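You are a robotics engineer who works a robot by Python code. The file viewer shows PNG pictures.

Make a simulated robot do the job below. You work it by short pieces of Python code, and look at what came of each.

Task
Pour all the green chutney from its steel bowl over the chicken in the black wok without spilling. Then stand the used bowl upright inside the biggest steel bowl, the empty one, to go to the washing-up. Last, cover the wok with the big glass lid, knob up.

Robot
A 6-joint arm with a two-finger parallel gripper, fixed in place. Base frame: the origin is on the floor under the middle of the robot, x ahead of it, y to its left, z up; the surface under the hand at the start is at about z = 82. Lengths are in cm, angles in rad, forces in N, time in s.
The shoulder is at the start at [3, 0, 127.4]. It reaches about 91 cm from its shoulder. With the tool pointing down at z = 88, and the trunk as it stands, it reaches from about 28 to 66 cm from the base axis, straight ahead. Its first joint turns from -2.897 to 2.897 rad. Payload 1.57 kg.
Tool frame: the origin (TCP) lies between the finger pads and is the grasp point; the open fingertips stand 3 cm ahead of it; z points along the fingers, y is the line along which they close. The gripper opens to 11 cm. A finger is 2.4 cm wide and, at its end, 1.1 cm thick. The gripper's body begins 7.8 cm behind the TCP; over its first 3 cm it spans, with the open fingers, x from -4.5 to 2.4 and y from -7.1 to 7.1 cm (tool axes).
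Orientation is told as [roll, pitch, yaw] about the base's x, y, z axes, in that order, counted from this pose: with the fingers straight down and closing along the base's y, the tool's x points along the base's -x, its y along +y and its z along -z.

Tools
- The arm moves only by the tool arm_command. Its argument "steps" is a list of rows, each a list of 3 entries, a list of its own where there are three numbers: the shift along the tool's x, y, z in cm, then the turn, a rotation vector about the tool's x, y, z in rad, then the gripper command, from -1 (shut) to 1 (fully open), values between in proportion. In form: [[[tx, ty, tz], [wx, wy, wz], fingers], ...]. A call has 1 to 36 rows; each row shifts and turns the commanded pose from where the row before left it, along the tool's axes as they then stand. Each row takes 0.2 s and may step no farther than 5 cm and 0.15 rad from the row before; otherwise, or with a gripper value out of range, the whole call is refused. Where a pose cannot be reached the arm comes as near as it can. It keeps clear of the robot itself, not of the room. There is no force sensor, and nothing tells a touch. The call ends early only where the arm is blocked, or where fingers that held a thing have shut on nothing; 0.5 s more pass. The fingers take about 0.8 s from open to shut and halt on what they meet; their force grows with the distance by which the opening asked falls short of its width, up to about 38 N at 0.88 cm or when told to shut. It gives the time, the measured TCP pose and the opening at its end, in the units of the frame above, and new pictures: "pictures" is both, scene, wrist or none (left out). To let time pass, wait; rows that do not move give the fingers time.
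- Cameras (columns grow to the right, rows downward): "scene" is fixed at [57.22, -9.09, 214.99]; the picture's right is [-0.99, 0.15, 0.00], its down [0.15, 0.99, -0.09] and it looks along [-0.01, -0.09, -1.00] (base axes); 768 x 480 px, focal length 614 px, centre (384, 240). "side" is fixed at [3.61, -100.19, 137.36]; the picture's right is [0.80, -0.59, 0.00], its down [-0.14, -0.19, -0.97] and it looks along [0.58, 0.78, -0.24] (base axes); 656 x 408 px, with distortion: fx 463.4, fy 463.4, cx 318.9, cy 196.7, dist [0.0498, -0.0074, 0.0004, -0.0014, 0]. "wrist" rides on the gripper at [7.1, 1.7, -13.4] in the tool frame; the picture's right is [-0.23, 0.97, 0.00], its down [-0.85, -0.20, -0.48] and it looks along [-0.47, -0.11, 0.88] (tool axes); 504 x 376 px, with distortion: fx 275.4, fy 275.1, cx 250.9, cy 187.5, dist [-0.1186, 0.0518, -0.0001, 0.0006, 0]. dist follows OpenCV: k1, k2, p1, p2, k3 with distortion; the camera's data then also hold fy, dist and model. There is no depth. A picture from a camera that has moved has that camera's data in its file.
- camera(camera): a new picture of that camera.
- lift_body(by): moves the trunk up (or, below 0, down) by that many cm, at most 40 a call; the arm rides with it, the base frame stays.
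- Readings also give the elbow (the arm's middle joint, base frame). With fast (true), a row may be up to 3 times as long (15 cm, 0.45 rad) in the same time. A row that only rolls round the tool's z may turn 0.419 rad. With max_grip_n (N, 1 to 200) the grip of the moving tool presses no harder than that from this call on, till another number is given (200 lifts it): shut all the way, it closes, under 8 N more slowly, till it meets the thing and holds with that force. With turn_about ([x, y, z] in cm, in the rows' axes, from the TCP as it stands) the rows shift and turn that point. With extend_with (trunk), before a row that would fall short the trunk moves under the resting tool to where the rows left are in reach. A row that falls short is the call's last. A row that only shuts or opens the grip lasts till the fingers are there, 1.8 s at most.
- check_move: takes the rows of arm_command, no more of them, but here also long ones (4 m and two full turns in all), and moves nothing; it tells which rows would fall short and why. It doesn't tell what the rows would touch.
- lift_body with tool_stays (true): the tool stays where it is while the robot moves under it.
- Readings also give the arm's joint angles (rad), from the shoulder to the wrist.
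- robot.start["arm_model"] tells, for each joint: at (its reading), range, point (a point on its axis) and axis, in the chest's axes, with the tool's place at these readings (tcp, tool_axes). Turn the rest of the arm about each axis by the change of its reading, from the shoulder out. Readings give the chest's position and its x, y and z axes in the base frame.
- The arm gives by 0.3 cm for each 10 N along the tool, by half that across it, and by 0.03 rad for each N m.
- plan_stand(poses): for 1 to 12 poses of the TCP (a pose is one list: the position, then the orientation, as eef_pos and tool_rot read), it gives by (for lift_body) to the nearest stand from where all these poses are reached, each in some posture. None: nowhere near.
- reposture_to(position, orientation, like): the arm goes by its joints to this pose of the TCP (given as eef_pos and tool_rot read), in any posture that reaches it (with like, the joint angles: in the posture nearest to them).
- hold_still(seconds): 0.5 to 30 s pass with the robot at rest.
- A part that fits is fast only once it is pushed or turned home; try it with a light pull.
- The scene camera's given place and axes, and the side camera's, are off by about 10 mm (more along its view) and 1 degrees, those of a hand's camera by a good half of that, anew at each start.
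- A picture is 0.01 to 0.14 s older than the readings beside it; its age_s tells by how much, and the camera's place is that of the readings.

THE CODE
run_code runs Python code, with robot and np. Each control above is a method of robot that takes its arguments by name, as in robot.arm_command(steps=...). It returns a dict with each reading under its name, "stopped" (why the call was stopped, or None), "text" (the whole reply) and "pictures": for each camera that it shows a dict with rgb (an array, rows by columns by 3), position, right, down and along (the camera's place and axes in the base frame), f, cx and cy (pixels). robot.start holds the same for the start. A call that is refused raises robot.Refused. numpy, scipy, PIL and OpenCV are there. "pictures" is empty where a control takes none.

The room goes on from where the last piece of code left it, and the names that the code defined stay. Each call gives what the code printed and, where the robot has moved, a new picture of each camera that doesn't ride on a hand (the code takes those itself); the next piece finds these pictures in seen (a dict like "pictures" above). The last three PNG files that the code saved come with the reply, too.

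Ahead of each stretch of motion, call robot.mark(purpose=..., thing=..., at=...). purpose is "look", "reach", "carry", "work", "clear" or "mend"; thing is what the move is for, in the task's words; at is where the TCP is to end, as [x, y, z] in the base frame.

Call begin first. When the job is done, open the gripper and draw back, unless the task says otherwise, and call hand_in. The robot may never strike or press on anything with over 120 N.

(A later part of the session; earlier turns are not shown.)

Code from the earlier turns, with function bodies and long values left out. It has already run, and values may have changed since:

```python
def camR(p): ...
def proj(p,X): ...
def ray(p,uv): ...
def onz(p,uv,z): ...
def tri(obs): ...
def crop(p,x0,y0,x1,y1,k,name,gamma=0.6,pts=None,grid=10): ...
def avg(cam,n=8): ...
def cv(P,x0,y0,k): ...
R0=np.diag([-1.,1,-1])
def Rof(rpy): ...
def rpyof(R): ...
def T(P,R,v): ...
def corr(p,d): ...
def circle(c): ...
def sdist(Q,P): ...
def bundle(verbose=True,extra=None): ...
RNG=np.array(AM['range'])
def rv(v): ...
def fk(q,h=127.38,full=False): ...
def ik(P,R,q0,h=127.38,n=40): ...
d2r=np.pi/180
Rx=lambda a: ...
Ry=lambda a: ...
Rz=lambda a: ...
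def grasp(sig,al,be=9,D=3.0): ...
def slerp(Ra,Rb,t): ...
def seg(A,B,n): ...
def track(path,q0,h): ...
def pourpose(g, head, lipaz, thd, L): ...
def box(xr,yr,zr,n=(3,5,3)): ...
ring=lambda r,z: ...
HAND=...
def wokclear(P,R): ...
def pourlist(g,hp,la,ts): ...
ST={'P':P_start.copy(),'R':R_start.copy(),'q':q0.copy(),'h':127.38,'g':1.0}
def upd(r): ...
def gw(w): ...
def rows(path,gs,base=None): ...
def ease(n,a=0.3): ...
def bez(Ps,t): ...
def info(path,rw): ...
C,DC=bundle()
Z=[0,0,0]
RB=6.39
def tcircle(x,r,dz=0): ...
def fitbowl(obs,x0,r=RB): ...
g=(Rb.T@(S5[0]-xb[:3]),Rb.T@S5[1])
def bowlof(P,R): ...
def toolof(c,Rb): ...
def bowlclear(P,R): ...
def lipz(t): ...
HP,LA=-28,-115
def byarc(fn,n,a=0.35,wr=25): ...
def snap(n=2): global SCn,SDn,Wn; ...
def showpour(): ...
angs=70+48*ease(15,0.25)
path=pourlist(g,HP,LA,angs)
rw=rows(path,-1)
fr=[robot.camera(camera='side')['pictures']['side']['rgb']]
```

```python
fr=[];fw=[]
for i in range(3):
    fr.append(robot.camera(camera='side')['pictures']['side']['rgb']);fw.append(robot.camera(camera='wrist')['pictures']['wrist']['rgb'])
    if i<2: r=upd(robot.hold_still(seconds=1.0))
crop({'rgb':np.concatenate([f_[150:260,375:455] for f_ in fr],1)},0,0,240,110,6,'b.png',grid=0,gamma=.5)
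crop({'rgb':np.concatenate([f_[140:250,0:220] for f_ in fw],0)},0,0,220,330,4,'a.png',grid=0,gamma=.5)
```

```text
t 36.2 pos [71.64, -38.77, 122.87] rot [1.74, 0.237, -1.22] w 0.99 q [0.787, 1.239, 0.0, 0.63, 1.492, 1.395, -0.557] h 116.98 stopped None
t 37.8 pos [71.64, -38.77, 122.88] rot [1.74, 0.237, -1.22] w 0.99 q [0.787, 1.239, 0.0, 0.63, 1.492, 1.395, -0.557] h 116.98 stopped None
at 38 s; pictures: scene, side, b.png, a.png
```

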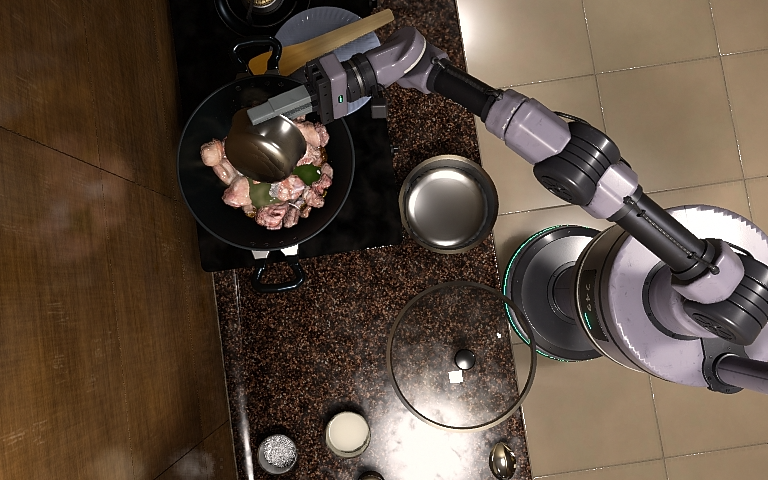

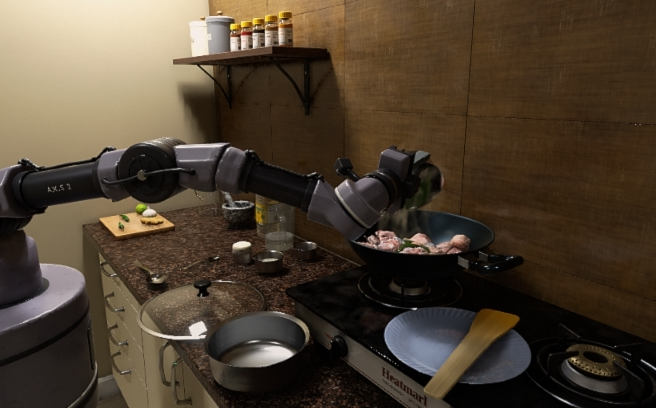

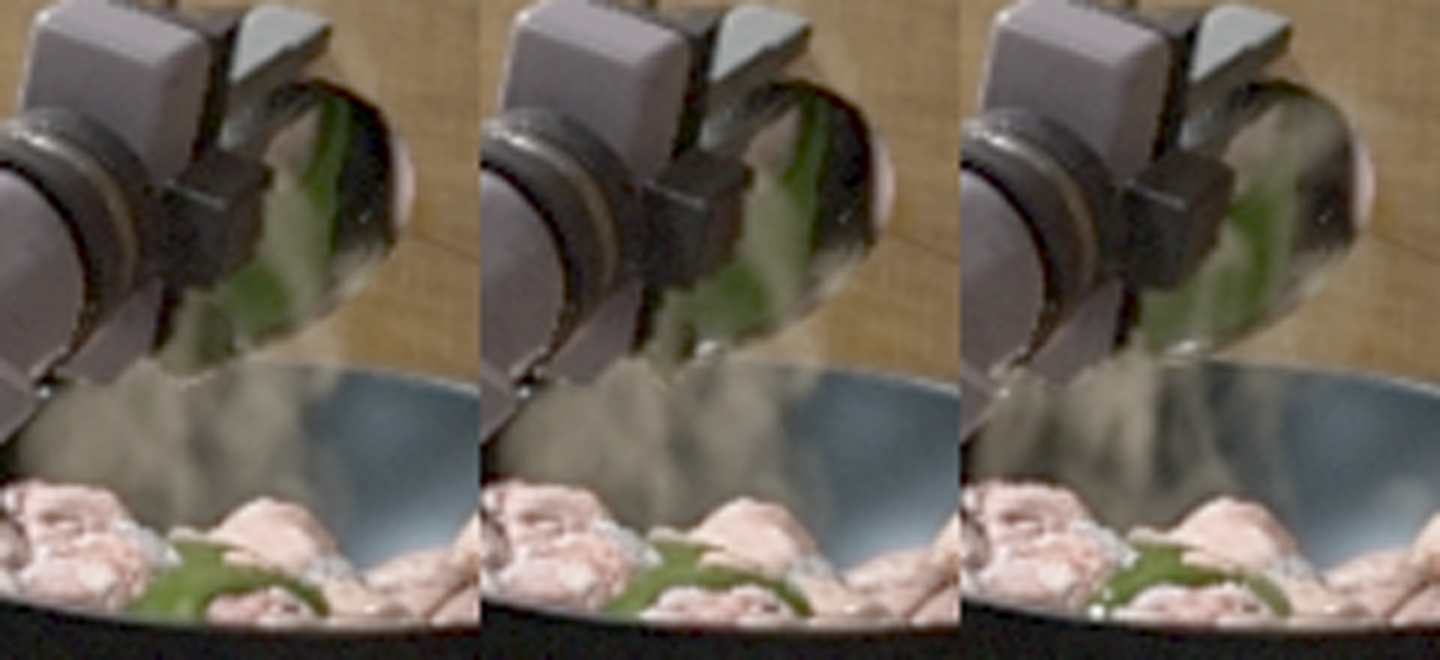

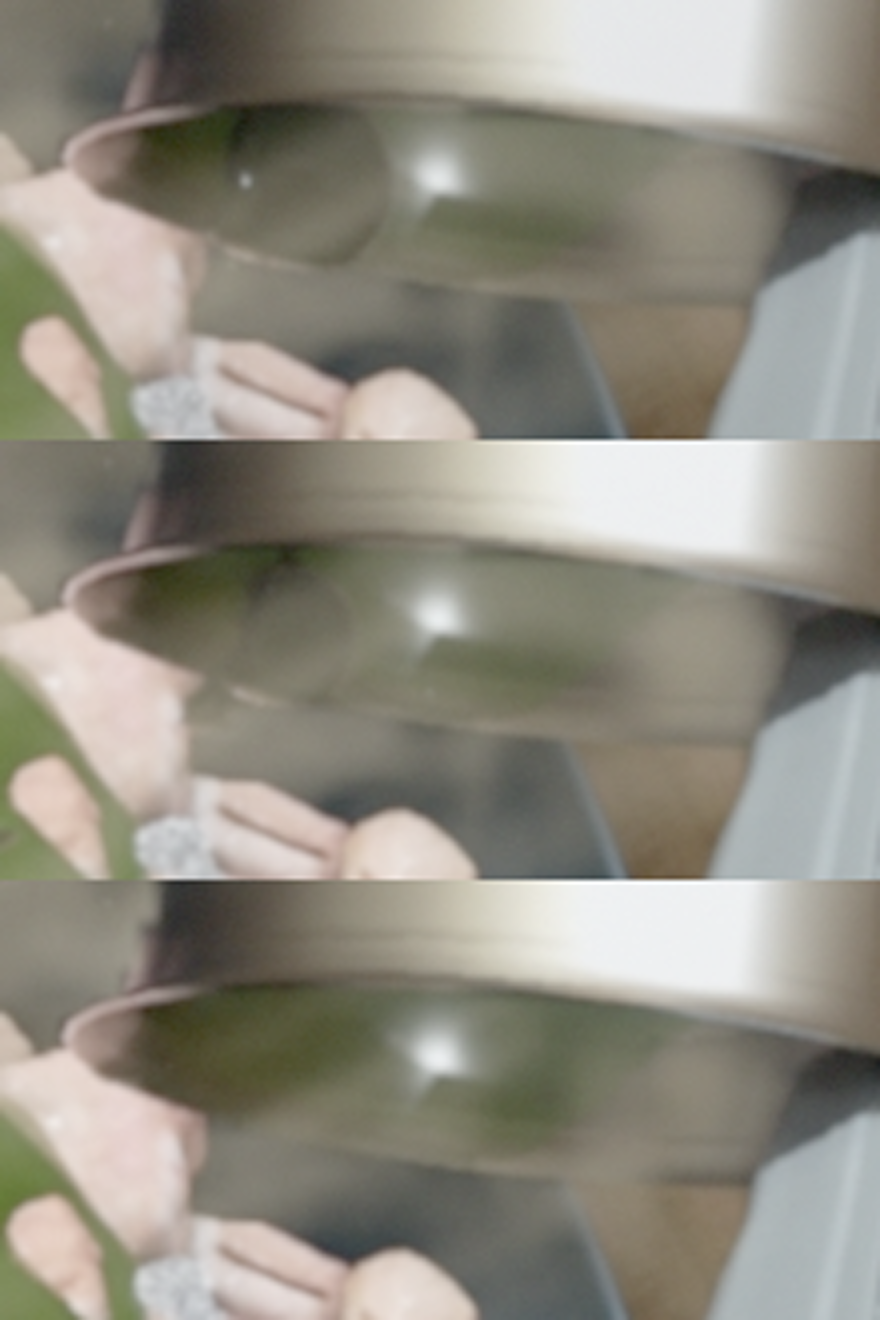

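```python
angs=118-(118-12)*ease(19,0.22)
path=pourlist(g,HP,LA,angs)
path=[(P+np.array([-1.5,0,1.5])*np.interp(a,[12,90],[1,0]),R) for (P,R),a in zip(path,angs)]
rw=rows(path,-1);info(path,rw);print(min(bowlclear(*p) for p in path))
robot.mark(purpose='work',thing='turn the emptied chutney bowl upright over the wok',at=path[-1][0].tolist())
r=upd(robot.arm_command(steps=rw))
showpour()
```

```text
n 19 max step 1.5 0.116 ikerr 0.0001 max dq [0.04 0.05 0.   0.03 0.19 0.07 0.1 ] min bend 0.75 end [ 0.23  0.9   0.    0.75 -0.49  0.84  0.16]
4.3278817159022935
t 42.7 pos [78.22, -21.9, 119.96] rot [0.018, -0.81, -0.494] w 0.97 q [0.229, 0.901, 0.0, 0.749, -0.483, 0.834, 0.168] h 116.98 stopped None
bowl [ 75.9 -27.3 119. ] tilt 12.4
at 44 s; pictures: scene, side, a.png, b.png, c.png
```

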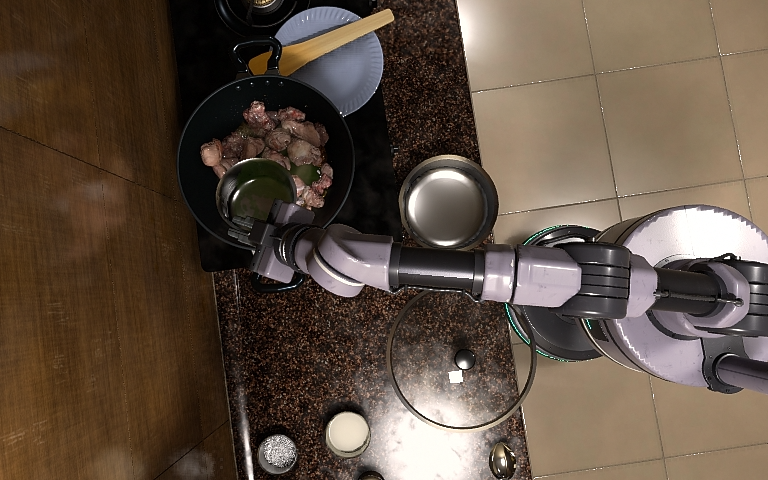

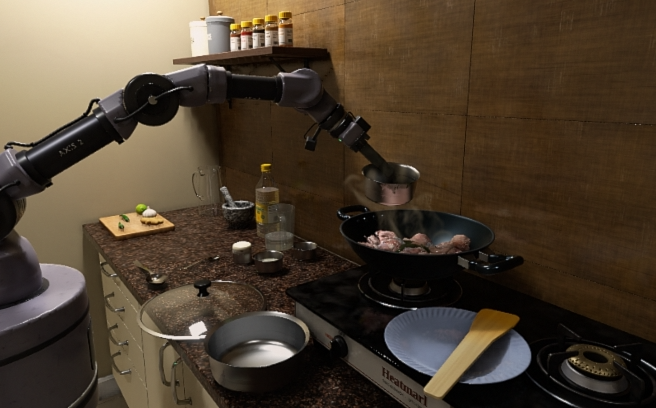

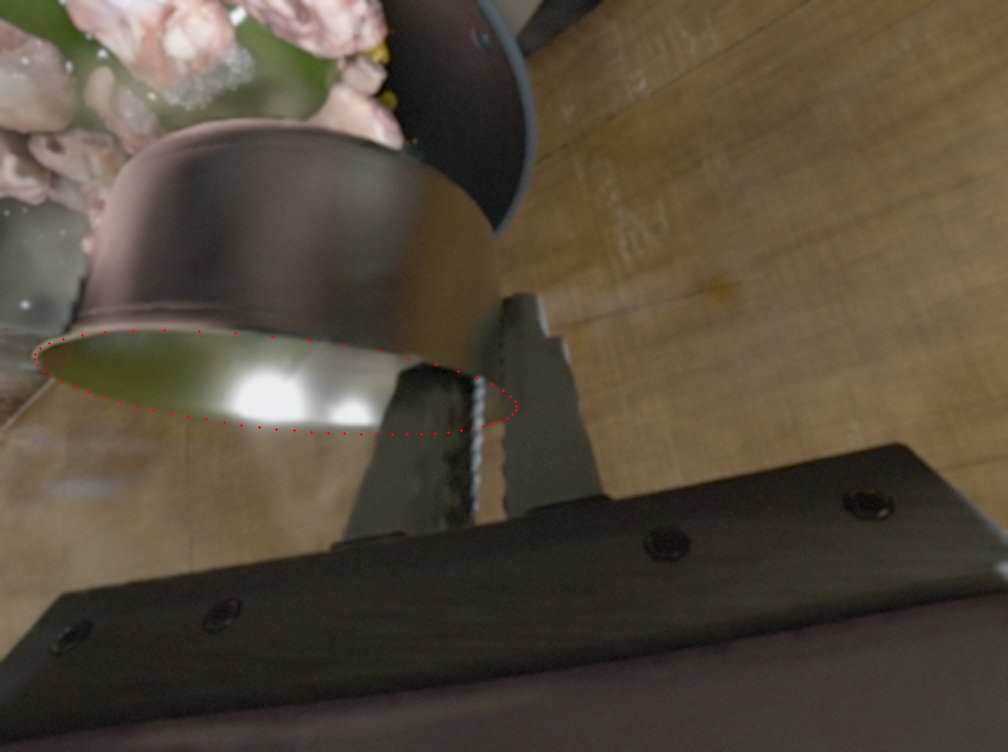

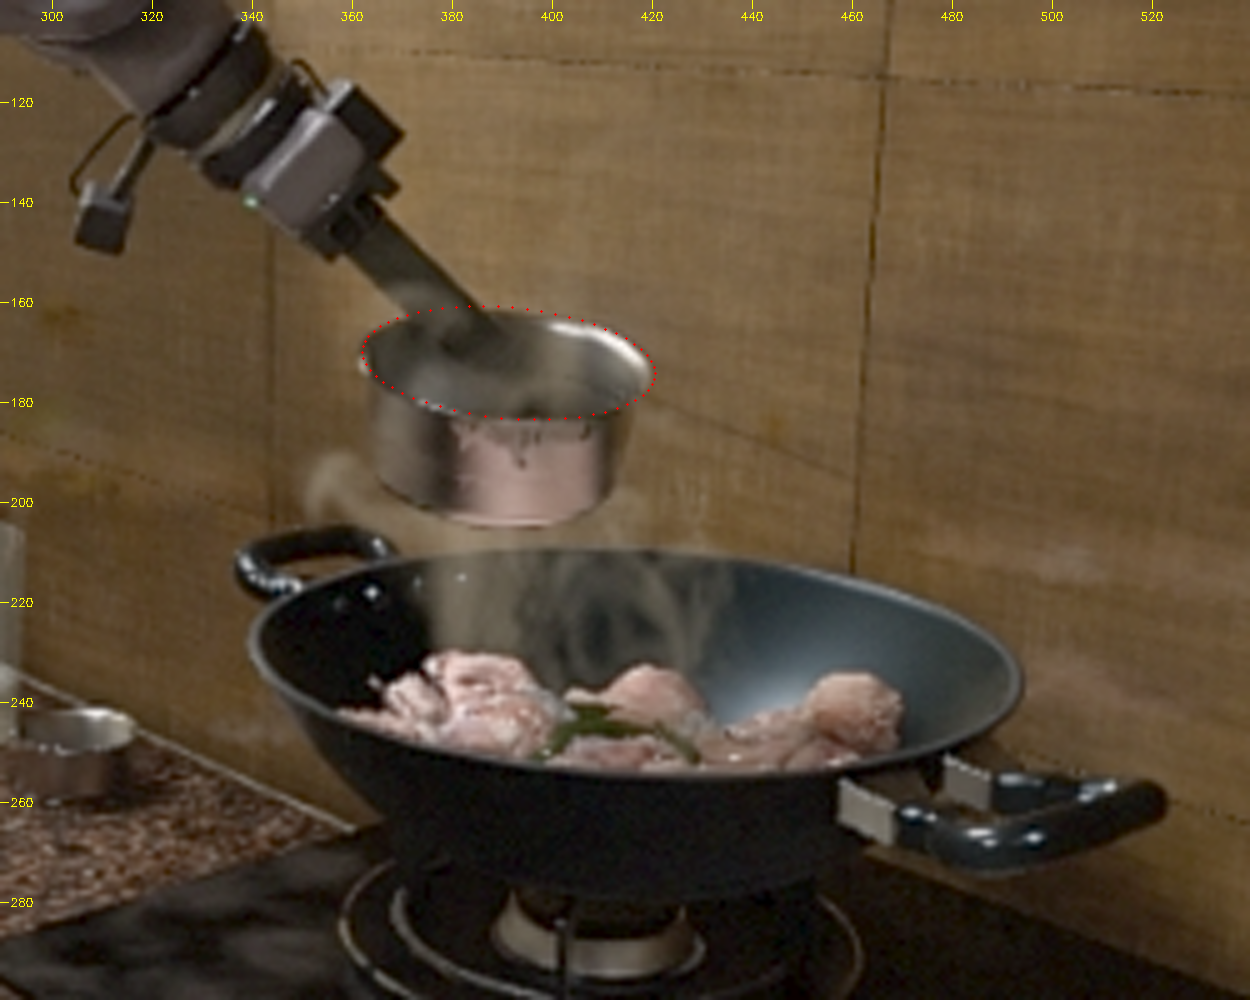

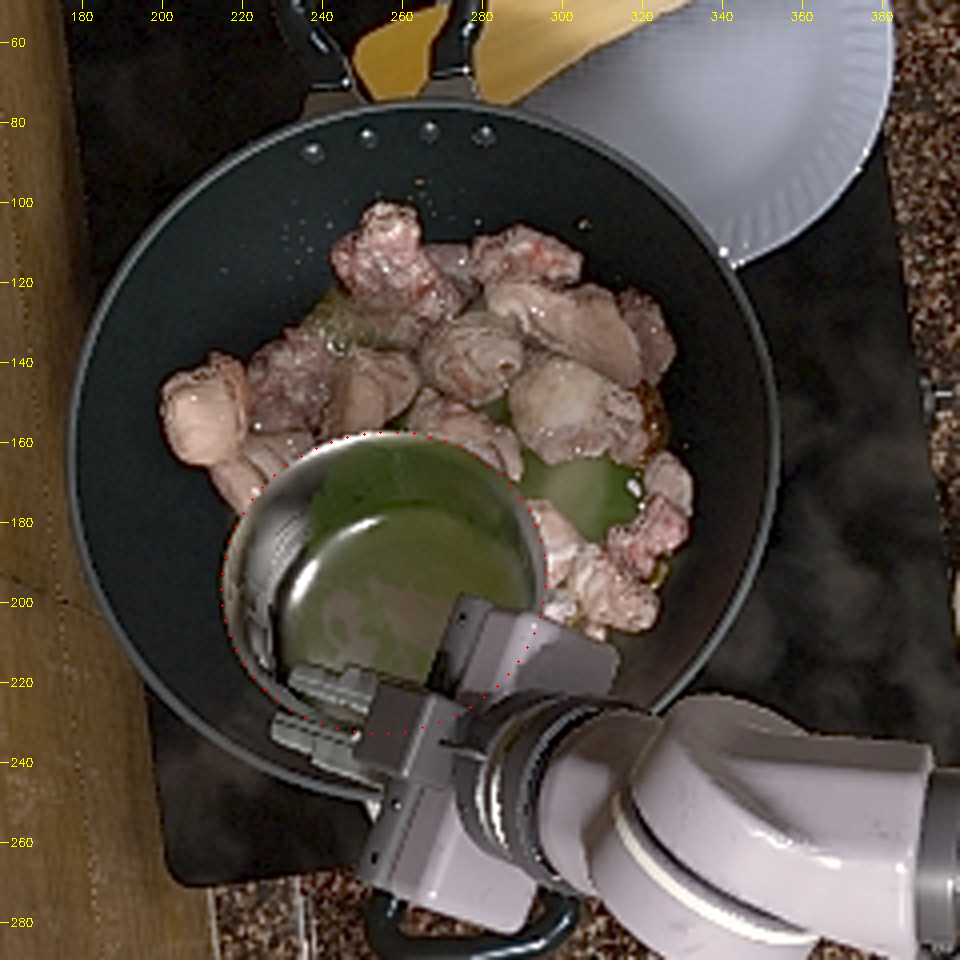

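```python
cbig=C['big'][:3]; ck=C['knob'][:3]
def fingers(w):
    o=[]
    for s_ in (1,-1):
        for z in np.arange(-7.8,3.01,0.3):
            t=1.1 if z>-0.4 else 1.6+(-z)*0.06
            o+=[(x,s_*(w/2+y),z) for x in(-1.2,1.2) for y in (0,t)]
    return np.array(o)
def bigclear(P,R,w):
    X=P+np.r_[fingers(w),HAND]@R.T;r=np.linalg.norm(X[:,:2]-cbig[:2],axis=1)
    prof=np.array([(8.9,84),(9.1,86),(9.3,88),(9.4,88.8),(9.6,89.2),(10,89.5),(10.36,89.75)])
    return np.min(np.hypot(r[:,None]-prof[:,0],X[:,2:3]-prof[:,1]))
c0,Rb0=bowlof(ST['P'],ST['R'])
def placepose(hd,off=(0.7,-1.2),z=88.25): return toolof(np.r_[cbig[:2],z]+Rz(hd)@[*off,0],Rz(hd))
def lidgrasp(hd,al=45):
    R=Rz(hd)@Ry(-al)@R0; return np.r_[ck[:2],88.6]-R@[0,0,1.3],R
for hd in (-30,-45,-60,-75):
    Pl=placePose=placepose(hd);c1,Rb1=bowlof(*Pl)
    fn=lambda t:toolof(bez([c0,[55,-25,122],c1+[0,0,30],c1+[0,0,11]],t),slerp(Rb0,Rb1,min(1,1.3*t)))
    path,tt=byarc(fn,18);path2=path+seg(path[-1],Pl,5)
    print('hd',hd,'clear',round(bigclear(*Pl,1),2),round(bigclear(*Pl,2.6),2),round(min(bowlclear(*p) for p in path),1),'wrist',np.round(Pl[0]-24.3*Pl[1][:,2],1))
    Q=info(path2,rows(path2,-1))
    print(robot.check_move(steps=rows(path2,-1))['text'])
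    for hl in (-35,-50,-65):
        L=lidgrasp(hl);up=(Pl[0]+[0,0,10],Pl[1]);pl=(L[0]-10*L[1][:,2],L[1])
        p3=seg(Pl,up,3)+seg(up,pl,8)+seg(pl,L,3)
        Q3,E=track(p3,Q[-1],ST['h']);print('    lid',hl,round(E,4),np.round(Q3[-1],2),'margins',np.round(np.minimum(Q3-RNG[:,0],RNG[:,1]-Q3).min(0),2),'wrist',np.round(L[0]-24.3*L[1][:,2],1))
```

```text
hd -30 clear 1.07 0.51 5.2 wrist [ 31.3  -9.4 104.2]
n 23 max step 3.46 0.025 ikerr 0.0001 max dq [0.01 0.1  0.   0.17 0.38 0.09 0.36] min bend 0.32 end [ 0.32  0.88  0.    2.35 -3.07  1.07  2.62]
would fall short: row 19, 20, 21, 22 (row 19: joint 4 at its end (1 is at the shoulder); short by 1.0 cm and 0.017 rad; another posture of the arm reaches the last pose; with extend_with the robot looks for a place from which the rows are in reach)
    lid -35 0.0001 [-0.59  0.8   0.    2.32 -2.17  0.91  2.88] margins [ 2.05  1.26  0.   -0.02 -0.16  1.88  0.12] wrist [ 29.1  17.4 106.7]
    lid -50 0.0001 [-0.62  0.83  0.    2.17 -1.74  0.91  2.69] margins [ 2.05  1.23  0.    0.05 -0.16  1.85  0.31] wrist [ 32.3  20.9 106.7]
    lid -65 0.0001 [-0.61  0.87  0.    1.99 -1.42  1.01  2.52] margins [ 2.09  1.19  0.    0.09 -0.16  1.67  0.39] wrist [ 36.3  23.4 106.7]
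hd -45 clear 1.07 0.51 5.2 wrist [ 35.7  -7.  104.2]
n 23 max step 3.39 0.042 ikerr 0.0001 max dq [0.01 0.09 0.   0.16 0.19 0.06 0.2 ] min bend 0.54 end [ 0.21  0.89  0.    2.23 -2.62  0.95  2.59]
every row is in reach
    lid -35 0.0001 [-0.59  0.8   0.    2.32 -2.17  0.91  2.88] margins [2.05 1.26 0.   0.05 0.3  1.95 0.12] wrist [ 29.1  17.4 106.7]
    lid -50 0.0001 [-0.62  0.83  0.    2.17 -1.74  0.91  2.69] margins [2.05 1.23 0.   0.15 0.3  1.85 0.31] wrist [ 32.3  20.9 106.7]
    lid -65 0.0001 [-0.61  0.87  0.    1.99 -1.42  1.01  2.52] margins [2.09 1.19 0.   0.22 0.3  1.67 0.46] wrist [ 36.3  23.4 106.7]
hd -60 clear 1.07 0.51 5.2 wrist [ 40.6  -5.9 104.2]
n 23 max step 3.3 0.066 ikerr 0.0001 max dq [0.01 0.09 0.   0.15 0.11 0.05 0.16] min bend 0.67 end [ 0.16  0.92  0.    2.07 -2.17  0.9   2.43]
every row is in reach
    lid -35 0.0001 [-0.59  0.8   0.    2.32 -2.17  0.91  2.88] margins [2.05 1.24 0.   0.09 0.7  1.95 0.12] wrist [ 29.1  17.4 106.7]
    lid -50 0.0001 [-0.62  0.83  0.    2.17 -1.74  0.91  2.69] margins [2.05 1.23 0.   0.24 0.76 1.85 0.31] wrist [ 32.3  20.9 106.7]
    lid -65 0.0001 [-0.61  0.87  0.    1.99 -1.42  1.01  2.52] margins [2.09 1.19 0.   0.34 0.76 1.67 0.49] wrist [ 36.3  23.4 106.7]
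hd -75 clear 1.07 0.51 5.3 wrist [ 45.6  -6.1 104.2]
n 23 max step 3.41 0.089 ikerr 0.0001 max dq [0.01 0.08 0.   0.14 0.12 0.06 0.15] min bend 0.74 end [ 0.14  0.97  0.    1.88 -1.77  0.94  2.21]
every row is in reach
    lid -35 0.0001 [-0.59  0.8   0.    2.32 -2.17  0.91  2.88] margins [2.05 1.18 0.   0.12 0.7  1.89 0.12] wrist [ 29.1  17.4 106.7]
    lid -50 0.0001 [-0.62  0.83  0.    2.17 -1.74  0.91  2.69] margins [2.05 1.18 0.   0.3  1.12 1.85 0.31] wrist [ 32.3  20.9 106.7]
    lid -65 0.0001 [-0.61  0.87  0.    1.99 -1.42  1.01  2.52] margins [2.09 1.18 0.   0.44 1.14 1.67 0.49] wrist [ 36.3  23.4 106.7]
at 44 s; pictures: scene, side
```

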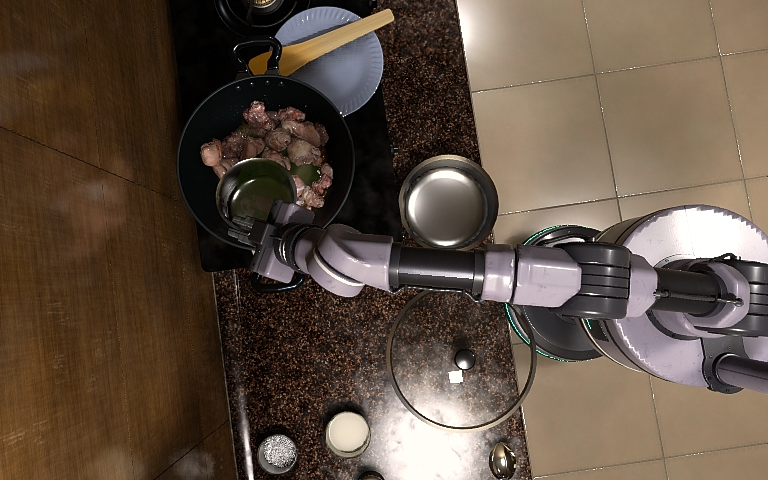

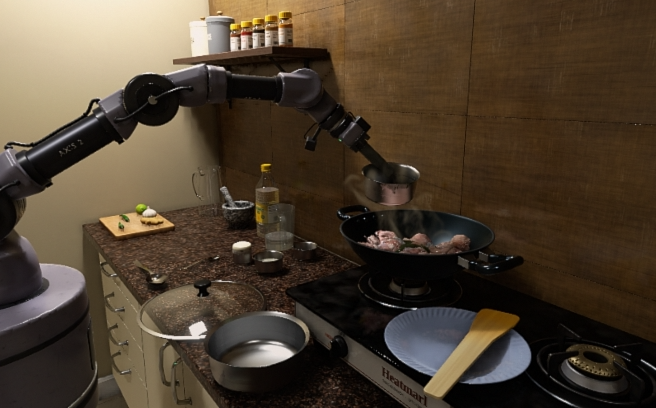

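```python
HB=-55
Pl=placepose(HB,(0.9,-1.5));c1,Rb1=bowlof(*Pl);print(Pl[0],c1,bigclear(*Pl,1),bigclear(*Pl,2.6))
fn=lambda t:toolof(bez([c0,[55,-25,122],c1+[0,0,29],c1+[0,0,8.5]],t),slerp(slerp(Rb0,Rz(HP),min(1,3*t)),Rb1,min(1,1.3*t)))
path,tt=byarc(fn,17,0.3);rw=rows(path,-1);info(path,rw);print(min(bowlclear(*p) for p in path))
robot.mark(purpose='carry',thing='used bowl into the biggest steel bowl',at=Pl[0].tolist())
r=upd(robot.arm_command(steps=rw))
def showbig():
    snap(2);c,Rb=bowlof(ST['P'],ST['R']);rim=c+circle([0,0,0,RB])[::4]@Rb.T
    print('bowl',np.round(c,2),'tilt',np.round(np.arccos(Rb[2,2])/d2r,1))
    ov=lambda cam:[(proj(cam,rim),(255,0,0)),(proj(cam,circle(C['big'])[::3]),(0,255,255))]
    crop(Wn,0,0,400,300,3,'a.png',grid=0,pts=ov(Wn))
    crop(SDn,180,240,340,400,6,'b.png',grid=20,pts=ov(SDn))
    crop(SCn,375,140,525,290,6,'c.png',grid=20,pts=ov(SCn))
showbig()
```

```text
[ 46.3215896  -22.82794248  87.88721857] [ 41.76205772 -26.64416479  88.25      ] 1.047101727809211 0.7902550550215081
n 17 max step 3.65 0.058 ikerr 0.0001 max dq [0.01 0.09 0.   0.16 0.16 0.04 0.2 ] min bend 0.7 end [ 0.18  0.65  0.    2.2  -2.12  0.81  2.28]
5.046103737639986
t 47.6 pos [45.99, -22.96, 96.62] rot [-0.305, -0.796, -0.727] w 0.96 q [0.18, 0.651, 0.0, 2.208, -2.135, 0.826, 2.279] h 116.98 stopped None
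bowl [ 41.45 -26.79  97.03] tilt 0.5
at 49 s; pictures: scene, side, a.png, b.png, c.png
```

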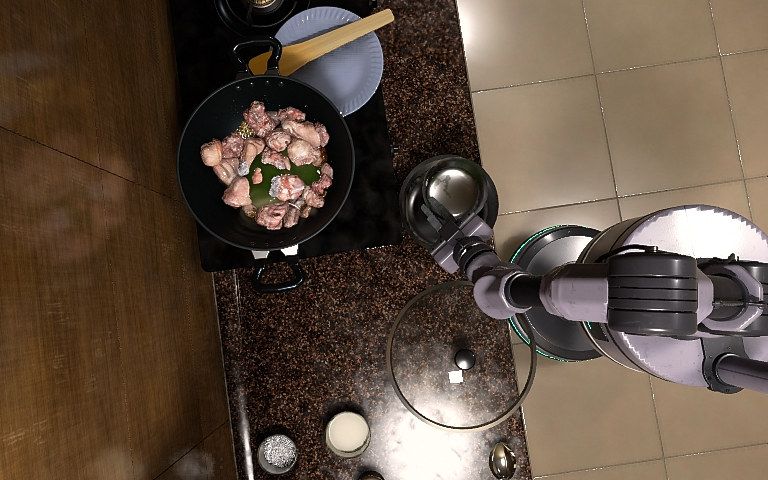

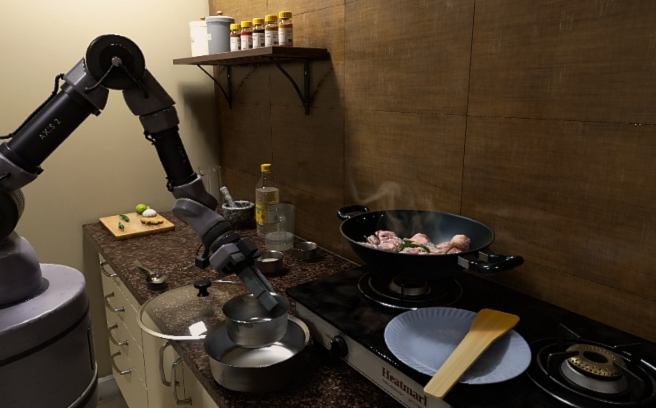

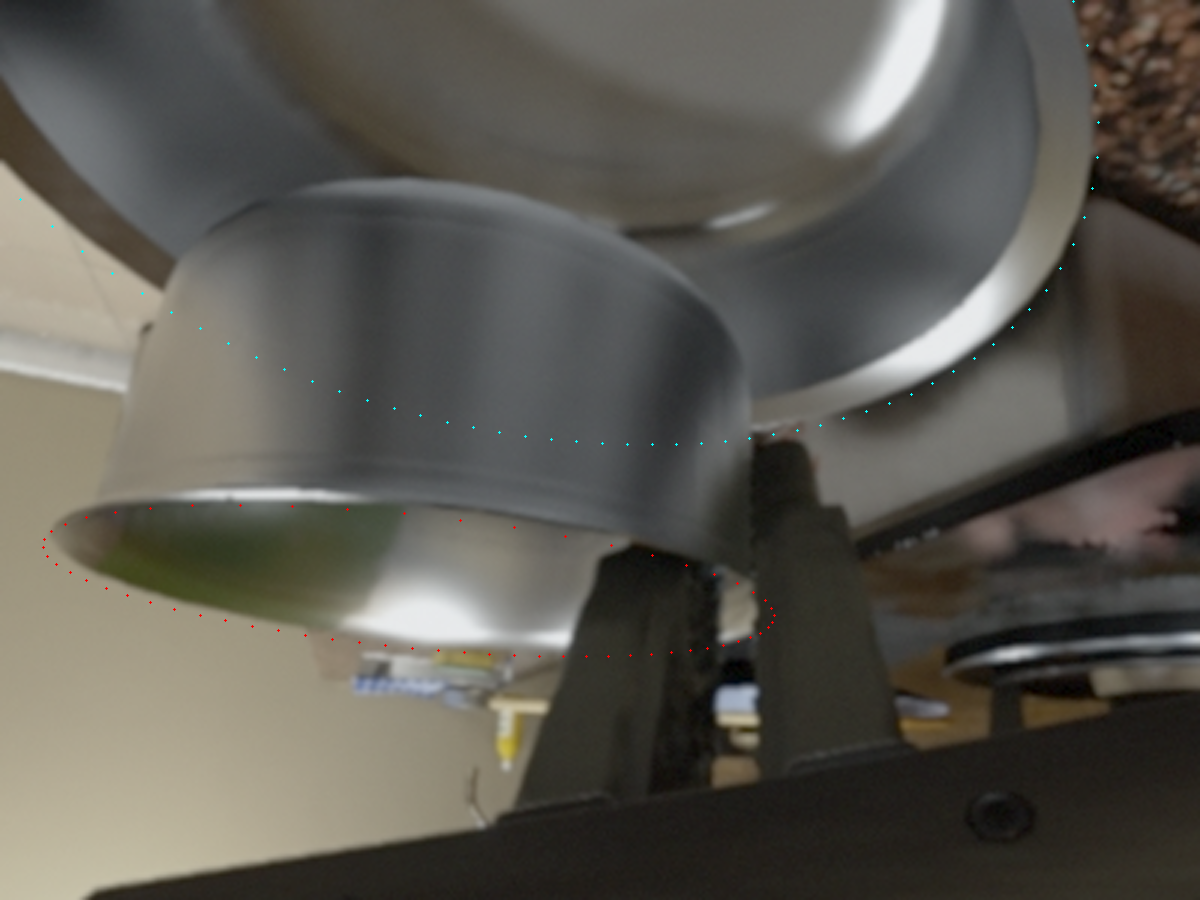

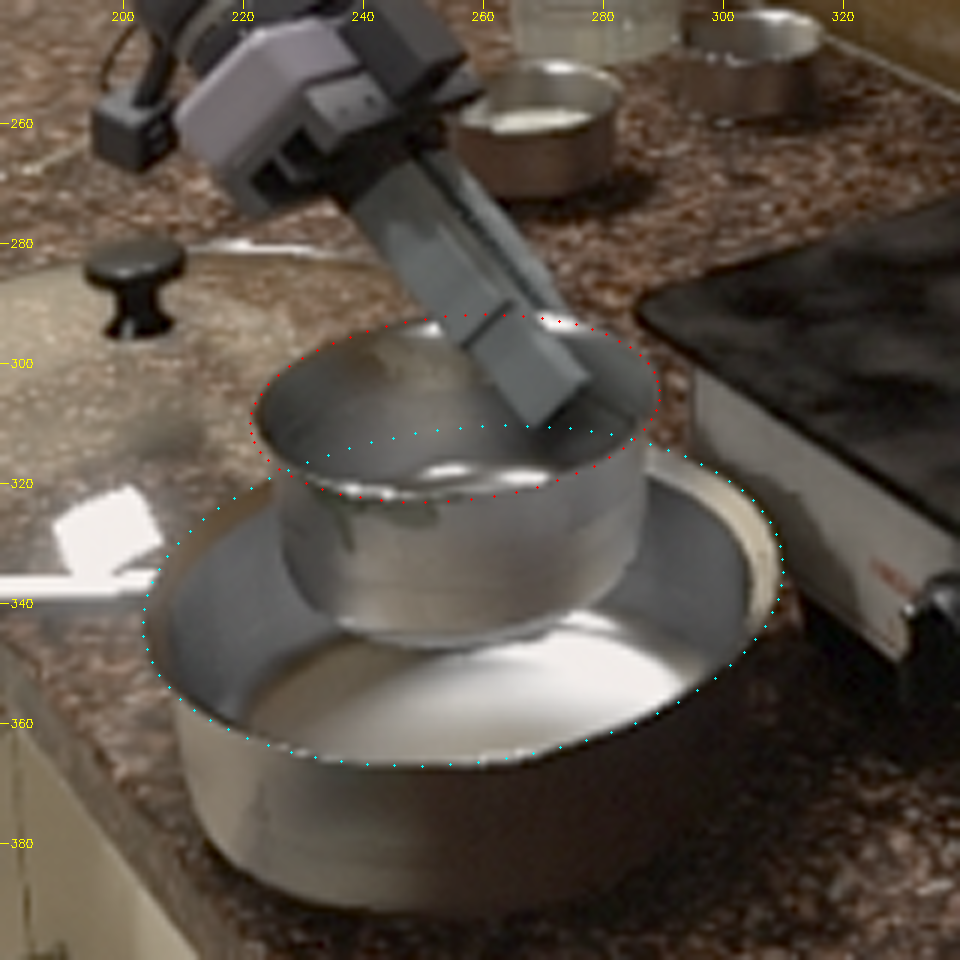

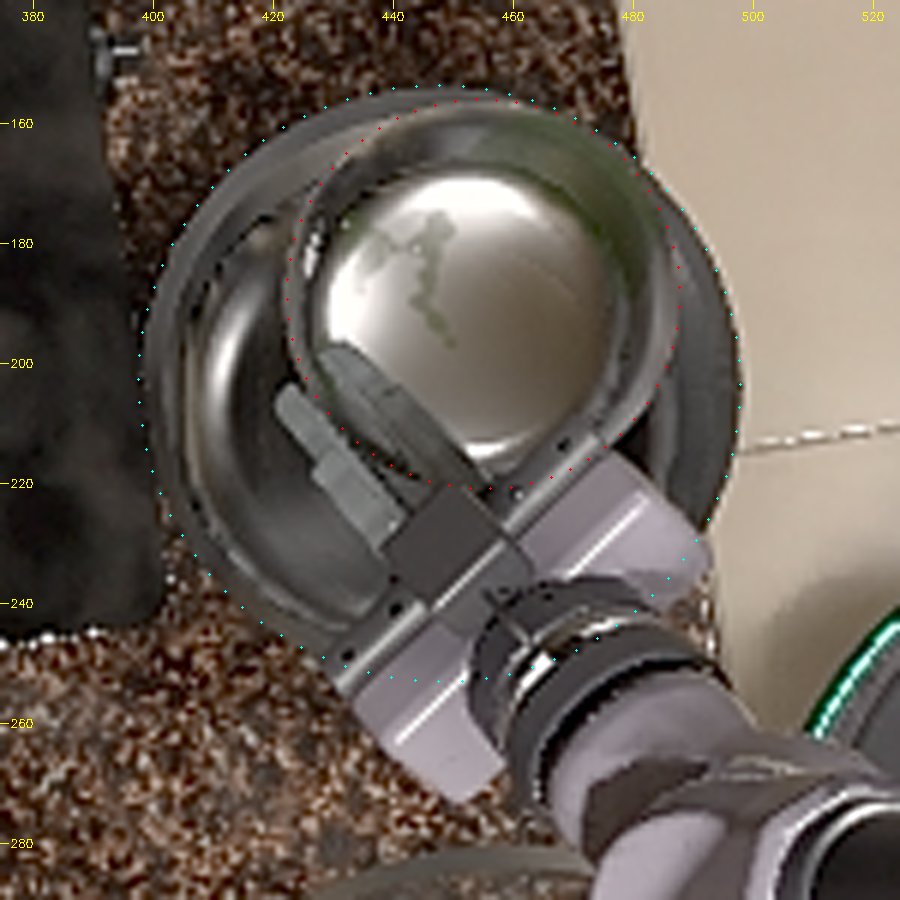

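```python
base=((ST['P']+path[-1][0])/2,slerp(ST['R'],path[-1][1],0.5))
Pl=placepose(HB,(0.85,-1.4),88.2)
tt=np.array([.06,.22,.44,.65,.81,.92,.975,1])
path=[(base[0]+(Pl[0]-base[0])*t,slerp(base[1],Pl[1],t)) for t in tt]
rw=rows(path,-1,base)
r=upd(robot.arm_command(steps=rw))
showbig()
```

```text
t 50.3 pos [46.28, -22.79, 88.16] rot [-0.3, -0.795, -0.734] w 0.96 q [0.175, 0.899, 0.0, 2.128, -2.321, 0.906, 2.485] h 117.0 stopped None
bowl [ 41.72 -26.61  88.56] tilt 0.3
at 51 s; pictures: scene, side, a.png, b.png, c.png
```

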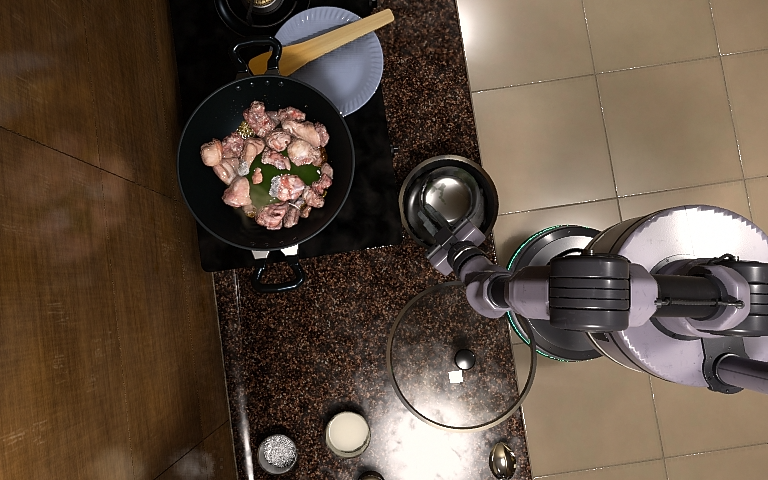

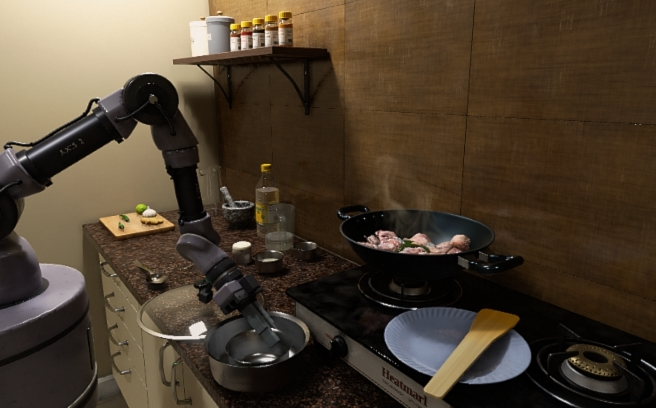

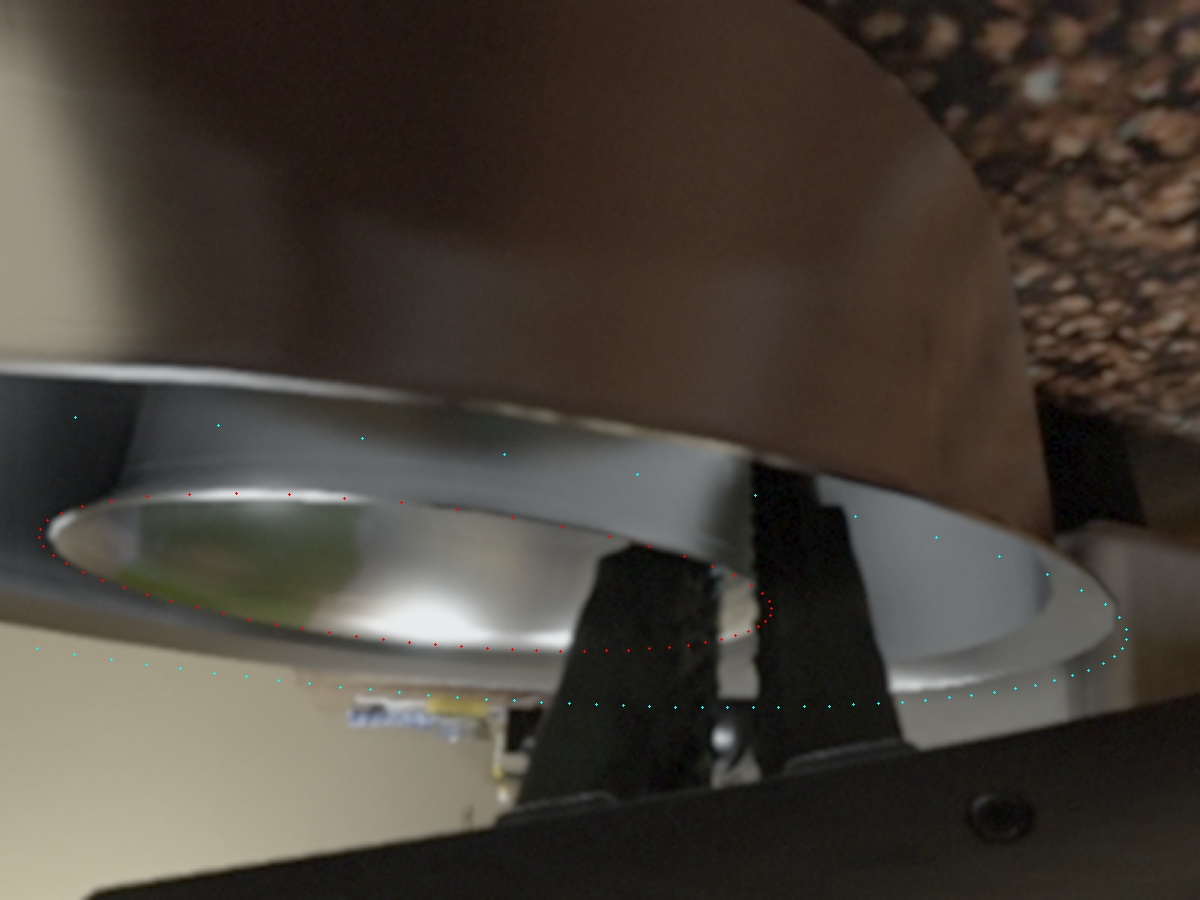

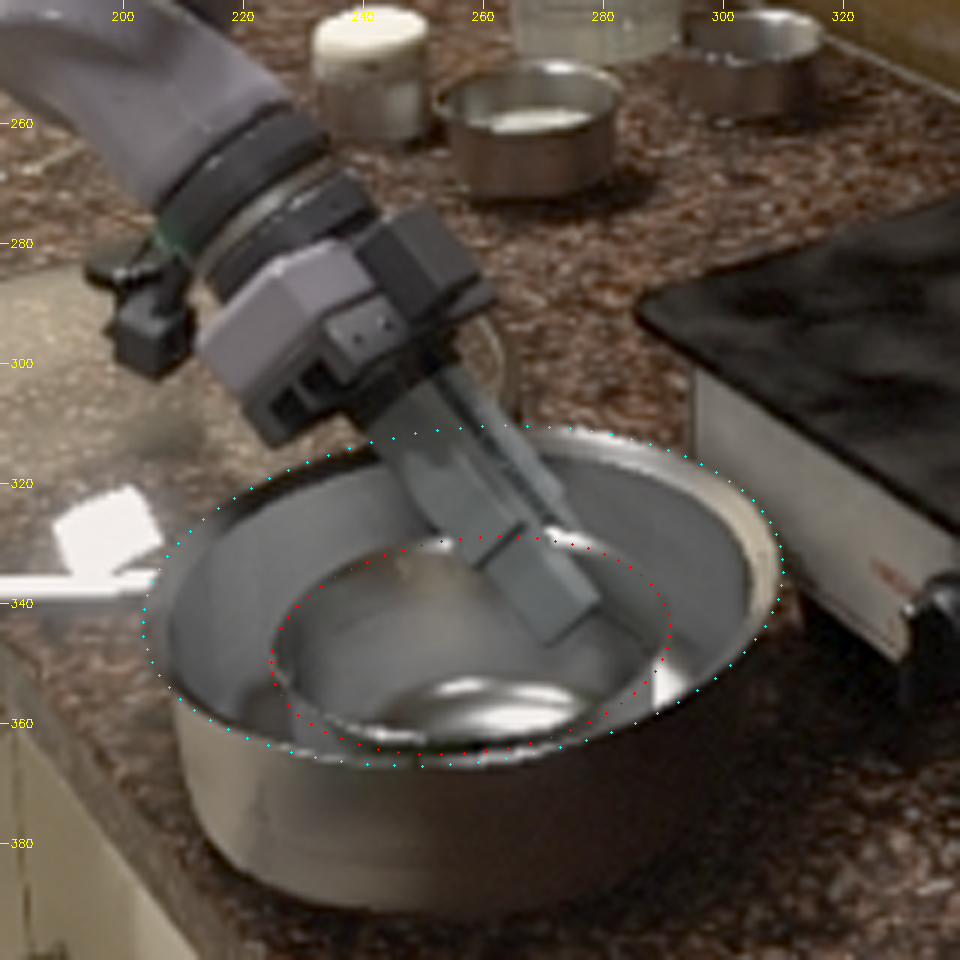

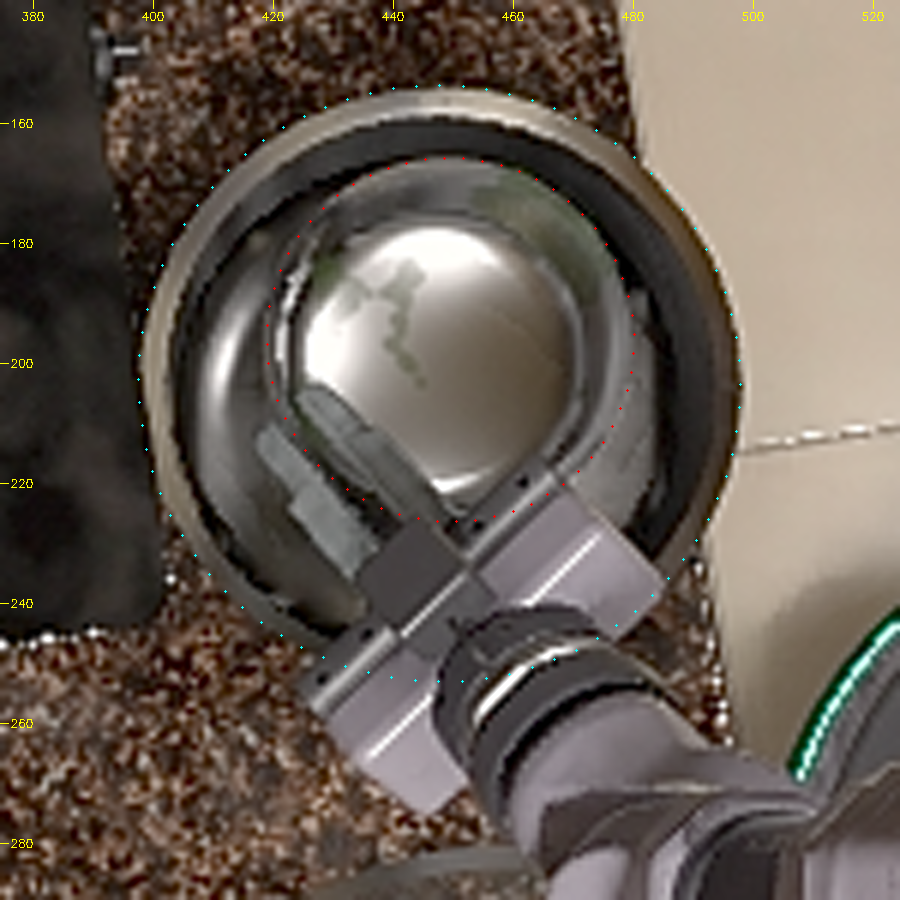

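```python
HL=-52;ALL=45
def lidgrasp(hd,al=45):
    R=Rz(hd)@Ry(-al)@R0; return np.r_[ck[:2],88.6]-R@[0,0,1.2],R
L=lidgrasp(HL,ALL);pl=(L[0]-2.5*L[1][:,2]+[0,0,6.5],L[1])
A=(ST['P']+[0,0,-0.3],ST['R'].copy())
out_=Rz(HB)@[0,1,0]
fn=lambda t:(bez([A[0],A[0]+[0,0,12]+1.0*out_,A[0]+[0,1,17],pl[0]+[0,-3,5],pl[0]],t),slerp(A[1],pl[1],np.clip((t-.25)/.7,0,1)))
path,tt=byarc(fn,15,0.35)
ws=np.interp(tt,[0.22,0.8],[2.6,7.5])
for (P,R),w_ in zip(path,ws): print(np.round(P,1),round(w_,1),round(bigclear(P,R,w_),1))
robot.mark(purpose='clear',thing='used bowl in the biggest steel bowl',at=(A[0]+[0,0,9]).tolist())
r=upd(robot.arm_command(steps=rows([A],-1)+[[Z,Z,-1],[Z,Z,gw(2.6)]]))
showbig()
```

```text
[ 46.3 -22.8  88.4] 2.6 1.0
[ 46.4 -22.7  90.1] 2.6 1.9
[ 46.5 -22.4  92.6] 2.6 2.7
[ 46.5 -21.6  95.8] 2.6 4.1
[ 46.2 -19.5  98.8] 3.4 5.9
[ 45.8 -16.4 100.7] 4.3 7.6
[ 45.2 -12.8 101.6] 5.0 9.2
[ 44.7  -9.1 102. ] 5.7 9.9
[ 44.1  -5.3 101.9] 6.3 11.1
[ 43.6  -1.6 101.6] 6.9 13.0
[ 43.1   2.  101. ] 7.5 15.3
[ 42.7   5.1 100.1] 7.5 17.2
[42.5  7.4 99.1] 7.5 18.7
[42.4  8.7 98.2] 7.5 19.5
[42.3  9.1 97.7] 7.5 19.7
t 52.1 pos [46.11, -22.79, 87.54] rot [-0.292, -0.793, -0.736] w 2.58 q [0.182, 0.915, 0.0, 2.126, -2.342, 0.906, 2.508] h 116.97 stopped None
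bowl [ 41.57 -26.63  87.9 ] tilt 0.1
at 54 s; pictures: scene, side, a.png, b.png, c.png
```

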